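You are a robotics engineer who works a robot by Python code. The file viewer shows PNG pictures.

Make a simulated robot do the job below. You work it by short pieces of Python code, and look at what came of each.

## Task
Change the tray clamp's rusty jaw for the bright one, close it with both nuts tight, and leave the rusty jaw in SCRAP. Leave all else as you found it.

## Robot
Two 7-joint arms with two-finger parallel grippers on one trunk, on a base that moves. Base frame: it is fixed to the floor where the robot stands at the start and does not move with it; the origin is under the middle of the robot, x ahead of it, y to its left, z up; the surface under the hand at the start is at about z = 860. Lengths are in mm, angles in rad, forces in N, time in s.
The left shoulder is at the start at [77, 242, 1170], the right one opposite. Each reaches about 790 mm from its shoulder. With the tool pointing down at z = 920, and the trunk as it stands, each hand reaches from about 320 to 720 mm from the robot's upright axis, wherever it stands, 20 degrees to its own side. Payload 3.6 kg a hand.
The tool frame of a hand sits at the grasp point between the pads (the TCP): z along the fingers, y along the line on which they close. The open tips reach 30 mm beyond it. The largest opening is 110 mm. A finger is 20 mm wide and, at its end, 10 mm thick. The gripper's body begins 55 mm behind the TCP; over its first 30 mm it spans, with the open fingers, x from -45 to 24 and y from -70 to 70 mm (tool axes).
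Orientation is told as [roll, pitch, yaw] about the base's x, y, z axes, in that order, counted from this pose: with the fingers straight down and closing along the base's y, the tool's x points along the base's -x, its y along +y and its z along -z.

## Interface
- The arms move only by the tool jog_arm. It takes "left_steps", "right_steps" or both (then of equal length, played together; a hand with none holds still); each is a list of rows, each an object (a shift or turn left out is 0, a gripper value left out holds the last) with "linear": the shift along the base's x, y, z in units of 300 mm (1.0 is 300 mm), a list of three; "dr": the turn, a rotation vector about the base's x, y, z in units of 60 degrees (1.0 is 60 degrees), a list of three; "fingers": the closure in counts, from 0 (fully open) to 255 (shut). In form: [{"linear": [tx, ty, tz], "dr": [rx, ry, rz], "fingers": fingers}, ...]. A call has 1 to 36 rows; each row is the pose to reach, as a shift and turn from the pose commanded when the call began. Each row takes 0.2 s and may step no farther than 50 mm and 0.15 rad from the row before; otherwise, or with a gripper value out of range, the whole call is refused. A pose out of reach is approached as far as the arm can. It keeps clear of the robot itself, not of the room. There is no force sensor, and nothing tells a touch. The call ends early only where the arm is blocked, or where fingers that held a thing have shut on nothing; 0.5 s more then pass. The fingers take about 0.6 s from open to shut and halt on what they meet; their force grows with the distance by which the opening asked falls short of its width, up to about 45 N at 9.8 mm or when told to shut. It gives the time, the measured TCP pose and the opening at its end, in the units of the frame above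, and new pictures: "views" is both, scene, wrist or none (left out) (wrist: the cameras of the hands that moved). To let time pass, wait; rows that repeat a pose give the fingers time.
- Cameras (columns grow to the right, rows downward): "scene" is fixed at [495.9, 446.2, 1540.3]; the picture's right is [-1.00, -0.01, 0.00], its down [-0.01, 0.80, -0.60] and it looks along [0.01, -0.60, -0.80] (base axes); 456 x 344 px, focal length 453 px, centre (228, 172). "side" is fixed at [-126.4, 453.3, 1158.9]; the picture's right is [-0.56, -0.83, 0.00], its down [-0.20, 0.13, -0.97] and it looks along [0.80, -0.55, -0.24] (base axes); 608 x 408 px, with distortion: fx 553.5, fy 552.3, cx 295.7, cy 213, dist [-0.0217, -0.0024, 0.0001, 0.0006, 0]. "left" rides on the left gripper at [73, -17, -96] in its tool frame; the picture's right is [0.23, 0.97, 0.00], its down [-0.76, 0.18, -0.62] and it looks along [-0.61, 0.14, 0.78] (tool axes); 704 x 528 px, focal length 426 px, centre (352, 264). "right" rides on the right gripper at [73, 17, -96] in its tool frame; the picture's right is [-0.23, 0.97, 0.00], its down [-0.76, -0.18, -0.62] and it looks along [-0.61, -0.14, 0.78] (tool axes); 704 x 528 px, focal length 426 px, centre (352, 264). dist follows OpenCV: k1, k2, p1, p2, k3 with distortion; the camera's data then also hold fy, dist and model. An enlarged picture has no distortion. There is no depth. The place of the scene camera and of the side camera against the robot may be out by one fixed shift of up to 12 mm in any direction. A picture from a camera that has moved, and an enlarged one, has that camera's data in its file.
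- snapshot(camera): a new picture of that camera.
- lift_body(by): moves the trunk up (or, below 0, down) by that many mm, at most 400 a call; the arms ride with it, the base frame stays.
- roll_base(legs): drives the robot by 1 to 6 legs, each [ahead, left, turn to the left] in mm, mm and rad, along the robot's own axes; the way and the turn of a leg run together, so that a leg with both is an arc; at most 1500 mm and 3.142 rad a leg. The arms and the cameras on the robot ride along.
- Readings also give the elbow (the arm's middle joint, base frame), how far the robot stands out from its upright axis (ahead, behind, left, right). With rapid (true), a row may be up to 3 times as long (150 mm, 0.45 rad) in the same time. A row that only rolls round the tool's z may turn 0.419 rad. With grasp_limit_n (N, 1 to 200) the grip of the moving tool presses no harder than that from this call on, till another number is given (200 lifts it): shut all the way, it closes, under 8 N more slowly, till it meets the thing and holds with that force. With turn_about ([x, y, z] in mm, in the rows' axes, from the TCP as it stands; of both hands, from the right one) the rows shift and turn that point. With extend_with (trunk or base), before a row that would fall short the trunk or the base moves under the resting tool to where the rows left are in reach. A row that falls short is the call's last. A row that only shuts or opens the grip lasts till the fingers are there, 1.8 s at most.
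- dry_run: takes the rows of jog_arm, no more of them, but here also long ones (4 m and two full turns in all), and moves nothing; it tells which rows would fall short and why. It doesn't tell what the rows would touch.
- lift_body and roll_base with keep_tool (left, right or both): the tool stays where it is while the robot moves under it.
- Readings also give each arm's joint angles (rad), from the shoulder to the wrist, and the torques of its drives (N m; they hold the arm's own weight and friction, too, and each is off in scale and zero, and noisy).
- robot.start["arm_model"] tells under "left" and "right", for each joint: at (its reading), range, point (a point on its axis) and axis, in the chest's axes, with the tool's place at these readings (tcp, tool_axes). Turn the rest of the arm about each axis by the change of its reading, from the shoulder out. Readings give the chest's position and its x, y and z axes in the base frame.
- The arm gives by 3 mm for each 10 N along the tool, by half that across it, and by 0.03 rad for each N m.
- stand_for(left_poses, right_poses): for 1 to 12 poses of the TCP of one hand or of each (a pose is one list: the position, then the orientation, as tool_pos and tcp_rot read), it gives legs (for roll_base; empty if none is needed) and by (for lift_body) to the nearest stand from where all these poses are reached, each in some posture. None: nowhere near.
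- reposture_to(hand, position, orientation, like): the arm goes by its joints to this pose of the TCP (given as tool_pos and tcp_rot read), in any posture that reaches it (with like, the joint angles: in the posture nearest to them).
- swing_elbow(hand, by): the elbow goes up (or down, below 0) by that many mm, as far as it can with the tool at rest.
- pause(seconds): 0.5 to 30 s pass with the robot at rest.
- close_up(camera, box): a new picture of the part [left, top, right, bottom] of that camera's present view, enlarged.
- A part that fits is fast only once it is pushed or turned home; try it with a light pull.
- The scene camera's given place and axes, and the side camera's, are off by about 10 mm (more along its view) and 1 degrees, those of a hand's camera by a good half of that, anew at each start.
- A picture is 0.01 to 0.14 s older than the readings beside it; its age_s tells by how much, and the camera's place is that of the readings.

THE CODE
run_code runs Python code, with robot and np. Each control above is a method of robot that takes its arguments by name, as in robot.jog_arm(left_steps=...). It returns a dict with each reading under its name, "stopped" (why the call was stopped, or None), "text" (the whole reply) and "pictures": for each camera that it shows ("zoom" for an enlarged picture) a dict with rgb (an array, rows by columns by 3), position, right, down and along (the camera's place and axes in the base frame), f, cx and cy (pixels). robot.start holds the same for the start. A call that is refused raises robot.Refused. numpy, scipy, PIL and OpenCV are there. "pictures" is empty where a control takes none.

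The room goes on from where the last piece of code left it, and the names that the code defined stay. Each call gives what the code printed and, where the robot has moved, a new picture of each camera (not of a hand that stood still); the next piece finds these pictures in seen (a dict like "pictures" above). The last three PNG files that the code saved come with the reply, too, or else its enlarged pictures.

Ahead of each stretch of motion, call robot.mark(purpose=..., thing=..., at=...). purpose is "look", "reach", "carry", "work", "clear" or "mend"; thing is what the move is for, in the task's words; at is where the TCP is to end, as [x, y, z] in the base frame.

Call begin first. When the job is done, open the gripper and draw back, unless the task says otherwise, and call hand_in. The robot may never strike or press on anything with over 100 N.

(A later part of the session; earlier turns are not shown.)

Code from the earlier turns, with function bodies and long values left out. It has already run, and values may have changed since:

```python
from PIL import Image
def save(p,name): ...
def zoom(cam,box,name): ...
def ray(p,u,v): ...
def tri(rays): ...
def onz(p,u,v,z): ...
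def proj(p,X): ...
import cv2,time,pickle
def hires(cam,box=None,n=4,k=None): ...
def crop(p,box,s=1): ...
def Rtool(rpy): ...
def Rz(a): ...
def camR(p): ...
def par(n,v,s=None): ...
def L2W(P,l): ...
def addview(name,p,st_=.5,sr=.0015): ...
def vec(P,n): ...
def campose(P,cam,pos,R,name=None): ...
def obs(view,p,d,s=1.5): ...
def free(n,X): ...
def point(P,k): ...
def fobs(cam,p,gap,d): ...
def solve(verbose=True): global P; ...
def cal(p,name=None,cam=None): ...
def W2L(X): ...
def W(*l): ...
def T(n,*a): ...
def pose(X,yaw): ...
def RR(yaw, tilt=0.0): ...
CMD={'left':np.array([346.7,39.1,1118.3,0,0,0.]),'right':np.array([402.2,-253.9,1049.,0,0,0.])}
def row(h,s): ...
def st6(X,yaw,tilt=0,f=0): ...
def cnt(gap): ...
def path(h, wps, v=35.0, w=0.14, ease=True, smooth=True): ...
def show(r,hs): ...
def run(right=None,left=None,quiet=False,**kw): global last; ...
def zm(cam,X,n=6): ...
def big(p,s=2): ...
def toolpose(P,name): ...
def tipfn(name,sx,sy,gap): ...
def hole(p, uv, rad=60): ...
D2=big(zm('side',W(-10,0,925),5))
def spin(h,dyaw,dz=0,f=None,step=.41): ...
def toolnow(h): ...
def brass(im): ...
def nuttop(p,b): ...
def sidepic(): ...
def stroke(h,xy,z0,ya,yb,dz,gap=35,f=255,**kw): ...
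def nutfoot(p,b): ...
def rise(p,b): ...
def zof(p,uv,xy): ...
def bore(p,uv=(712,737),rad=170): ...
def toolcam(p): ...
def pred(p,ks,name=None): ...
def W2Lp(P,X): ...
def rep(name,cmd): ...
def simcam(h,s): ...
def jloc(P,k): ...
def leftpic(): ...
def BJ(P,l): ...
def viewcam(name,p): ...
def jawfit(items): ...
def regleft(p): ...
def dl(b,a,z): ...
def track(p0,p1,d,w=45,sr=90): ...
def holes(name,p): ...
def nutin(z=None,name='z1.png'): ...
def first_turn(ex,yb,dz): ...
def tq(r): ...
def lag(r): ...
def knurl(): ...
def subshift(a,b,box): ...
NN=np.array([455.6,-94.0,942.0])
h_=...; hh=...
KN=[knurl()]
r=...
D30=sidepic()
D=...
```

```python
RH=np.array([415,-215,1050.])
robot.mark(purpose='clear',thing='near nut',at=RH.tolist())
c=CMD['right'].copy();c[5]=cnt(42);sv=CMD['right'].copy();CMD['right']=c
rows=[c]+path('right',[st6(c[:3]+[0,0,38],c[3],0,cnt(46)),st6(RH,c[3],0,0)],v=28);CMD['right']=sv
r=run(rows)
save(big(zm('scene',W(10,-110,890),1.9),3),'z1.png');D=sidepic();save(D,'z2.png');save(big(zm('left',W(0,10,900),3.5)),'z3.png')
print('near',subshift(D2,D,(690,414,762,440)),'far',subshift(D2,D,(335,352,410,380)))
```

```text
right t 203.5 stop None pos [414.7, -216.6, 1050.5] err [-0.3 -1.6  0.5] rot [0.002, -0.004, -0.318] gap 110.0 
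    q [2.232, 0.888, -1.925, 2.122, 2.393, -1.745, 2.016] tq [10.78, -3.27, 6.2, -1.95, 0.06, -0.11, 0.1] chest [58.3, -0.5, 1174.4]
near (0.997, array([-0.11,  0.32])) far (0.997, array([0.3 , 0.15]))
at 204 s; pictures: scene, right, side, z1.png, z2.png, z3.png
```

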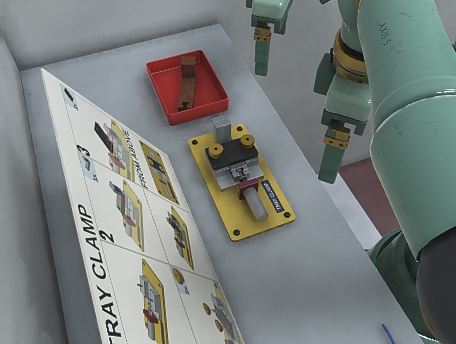

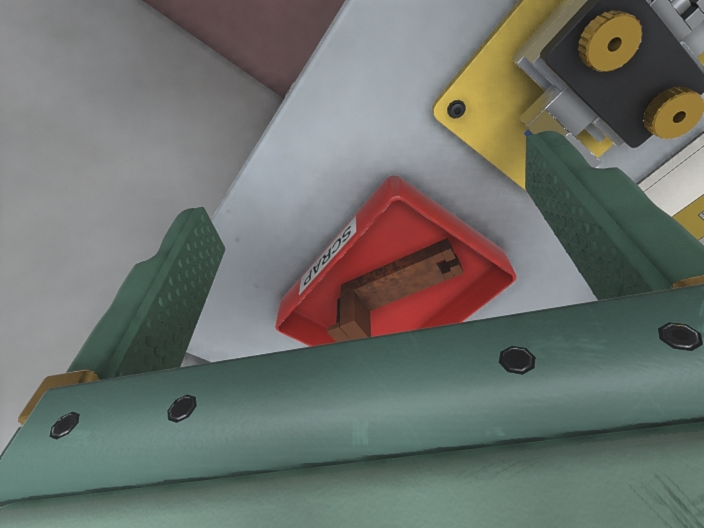

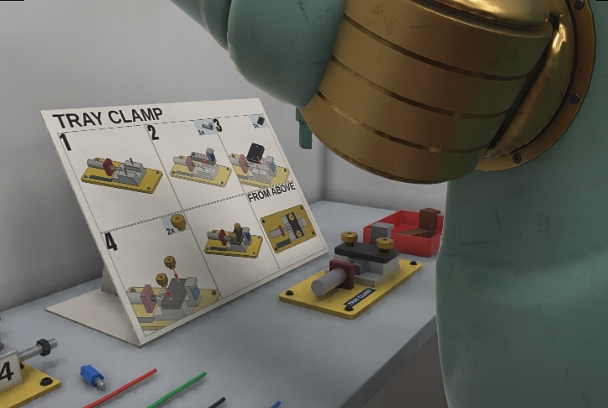

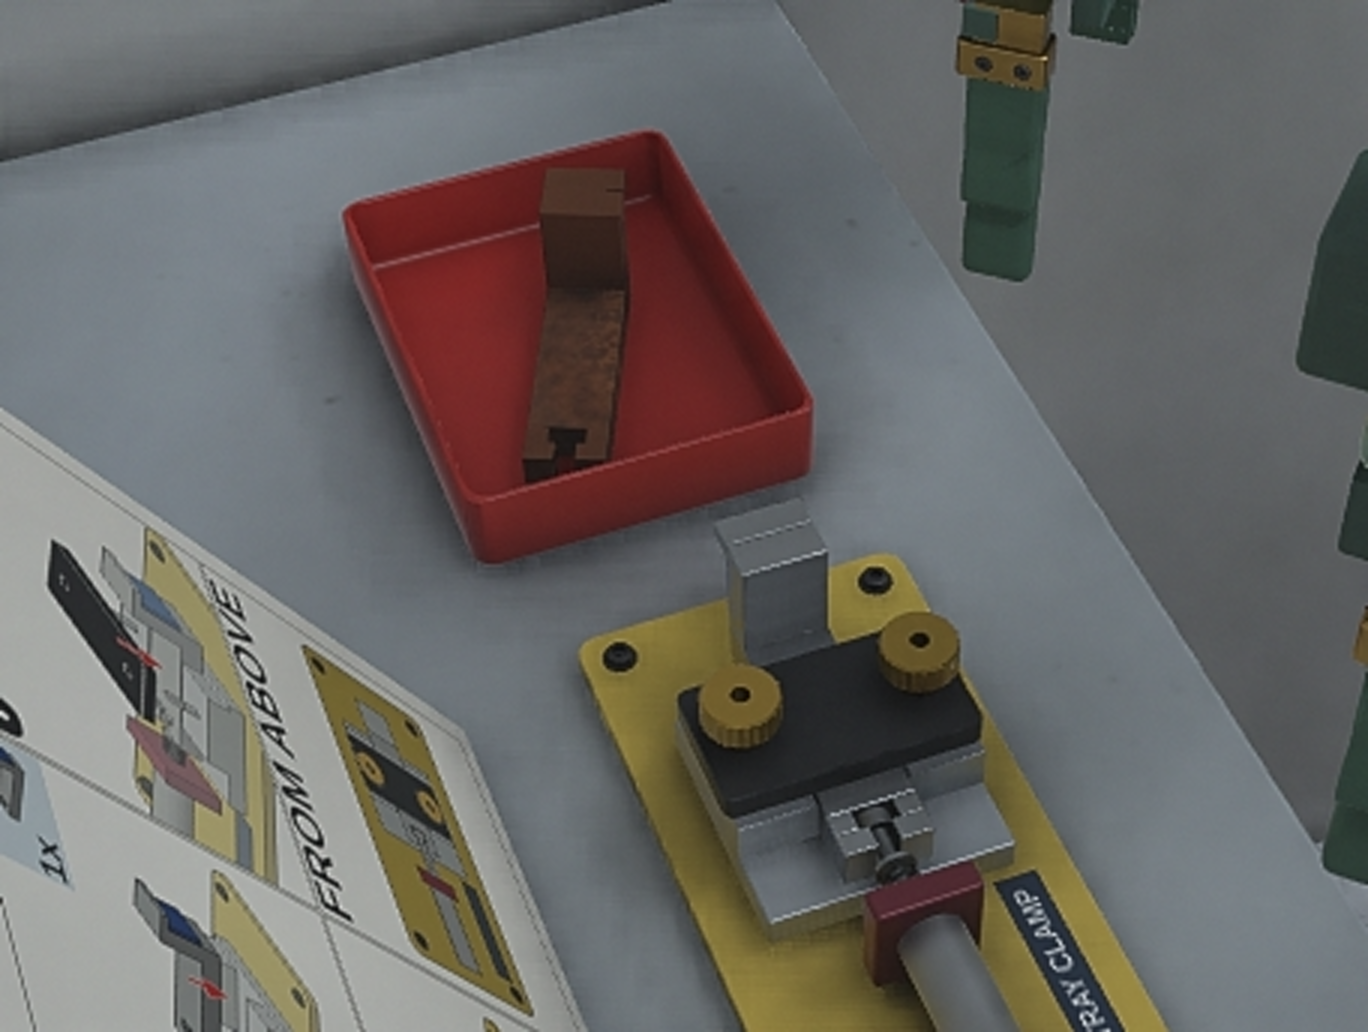

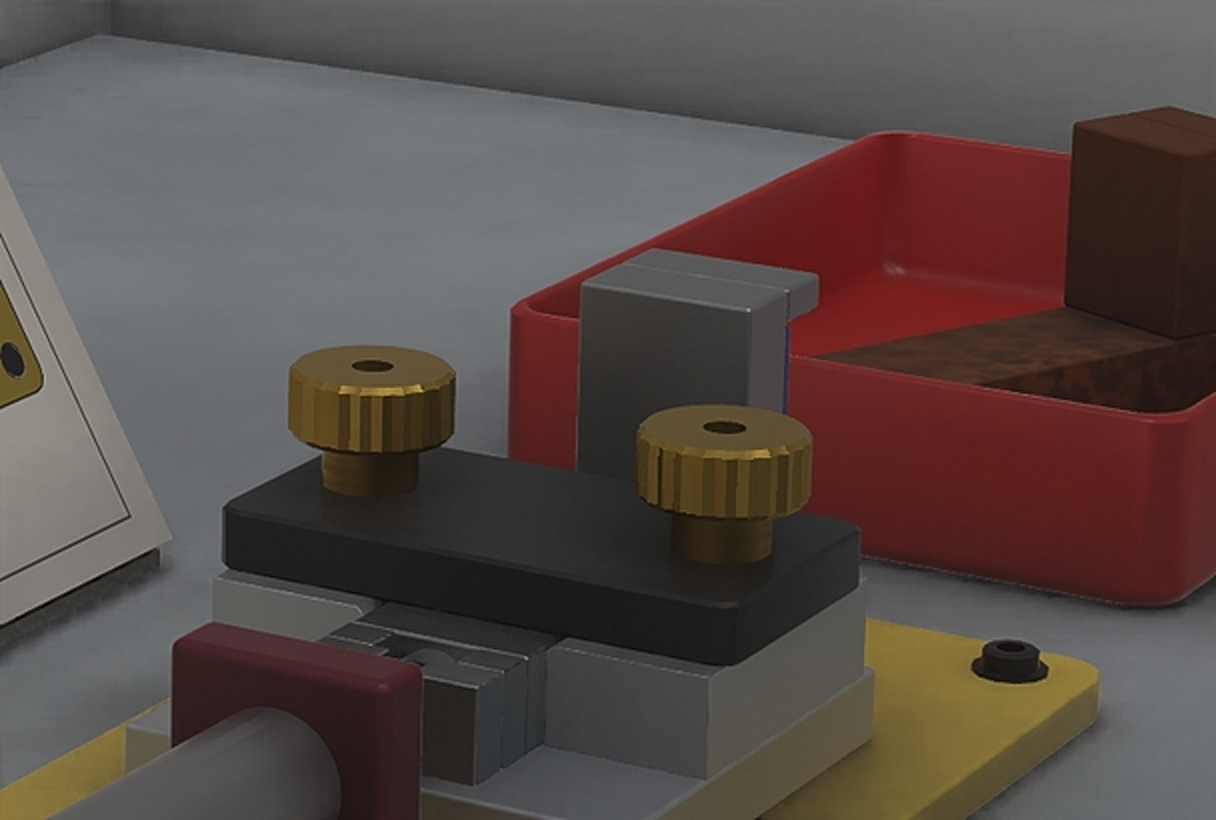

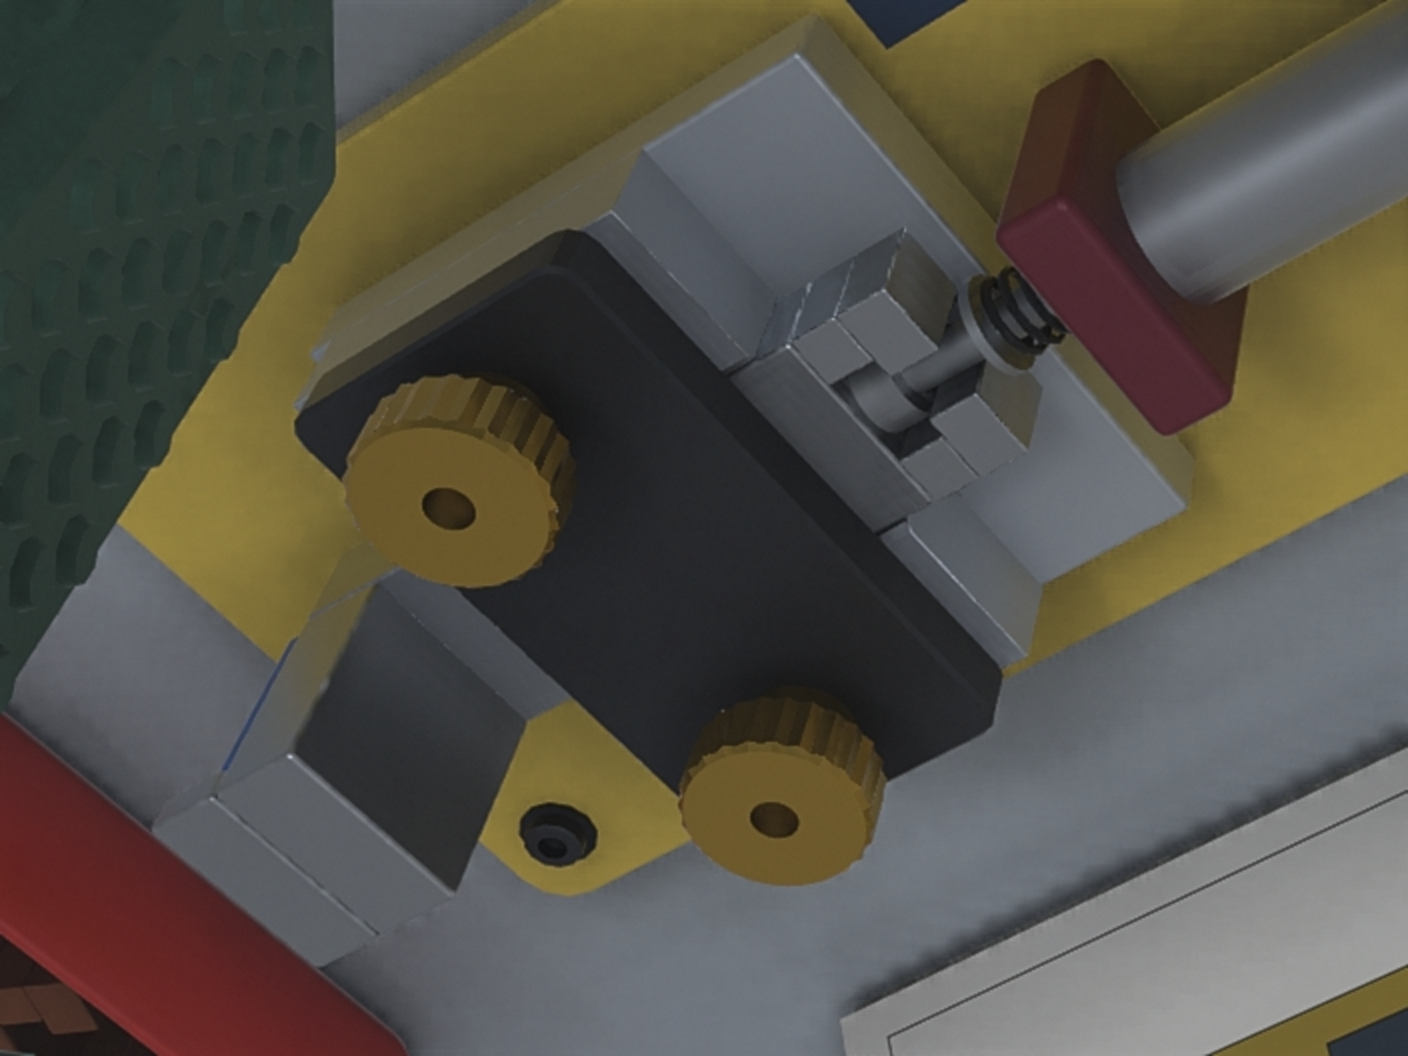

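Request:
hand_in()

```text
Handed in.
```

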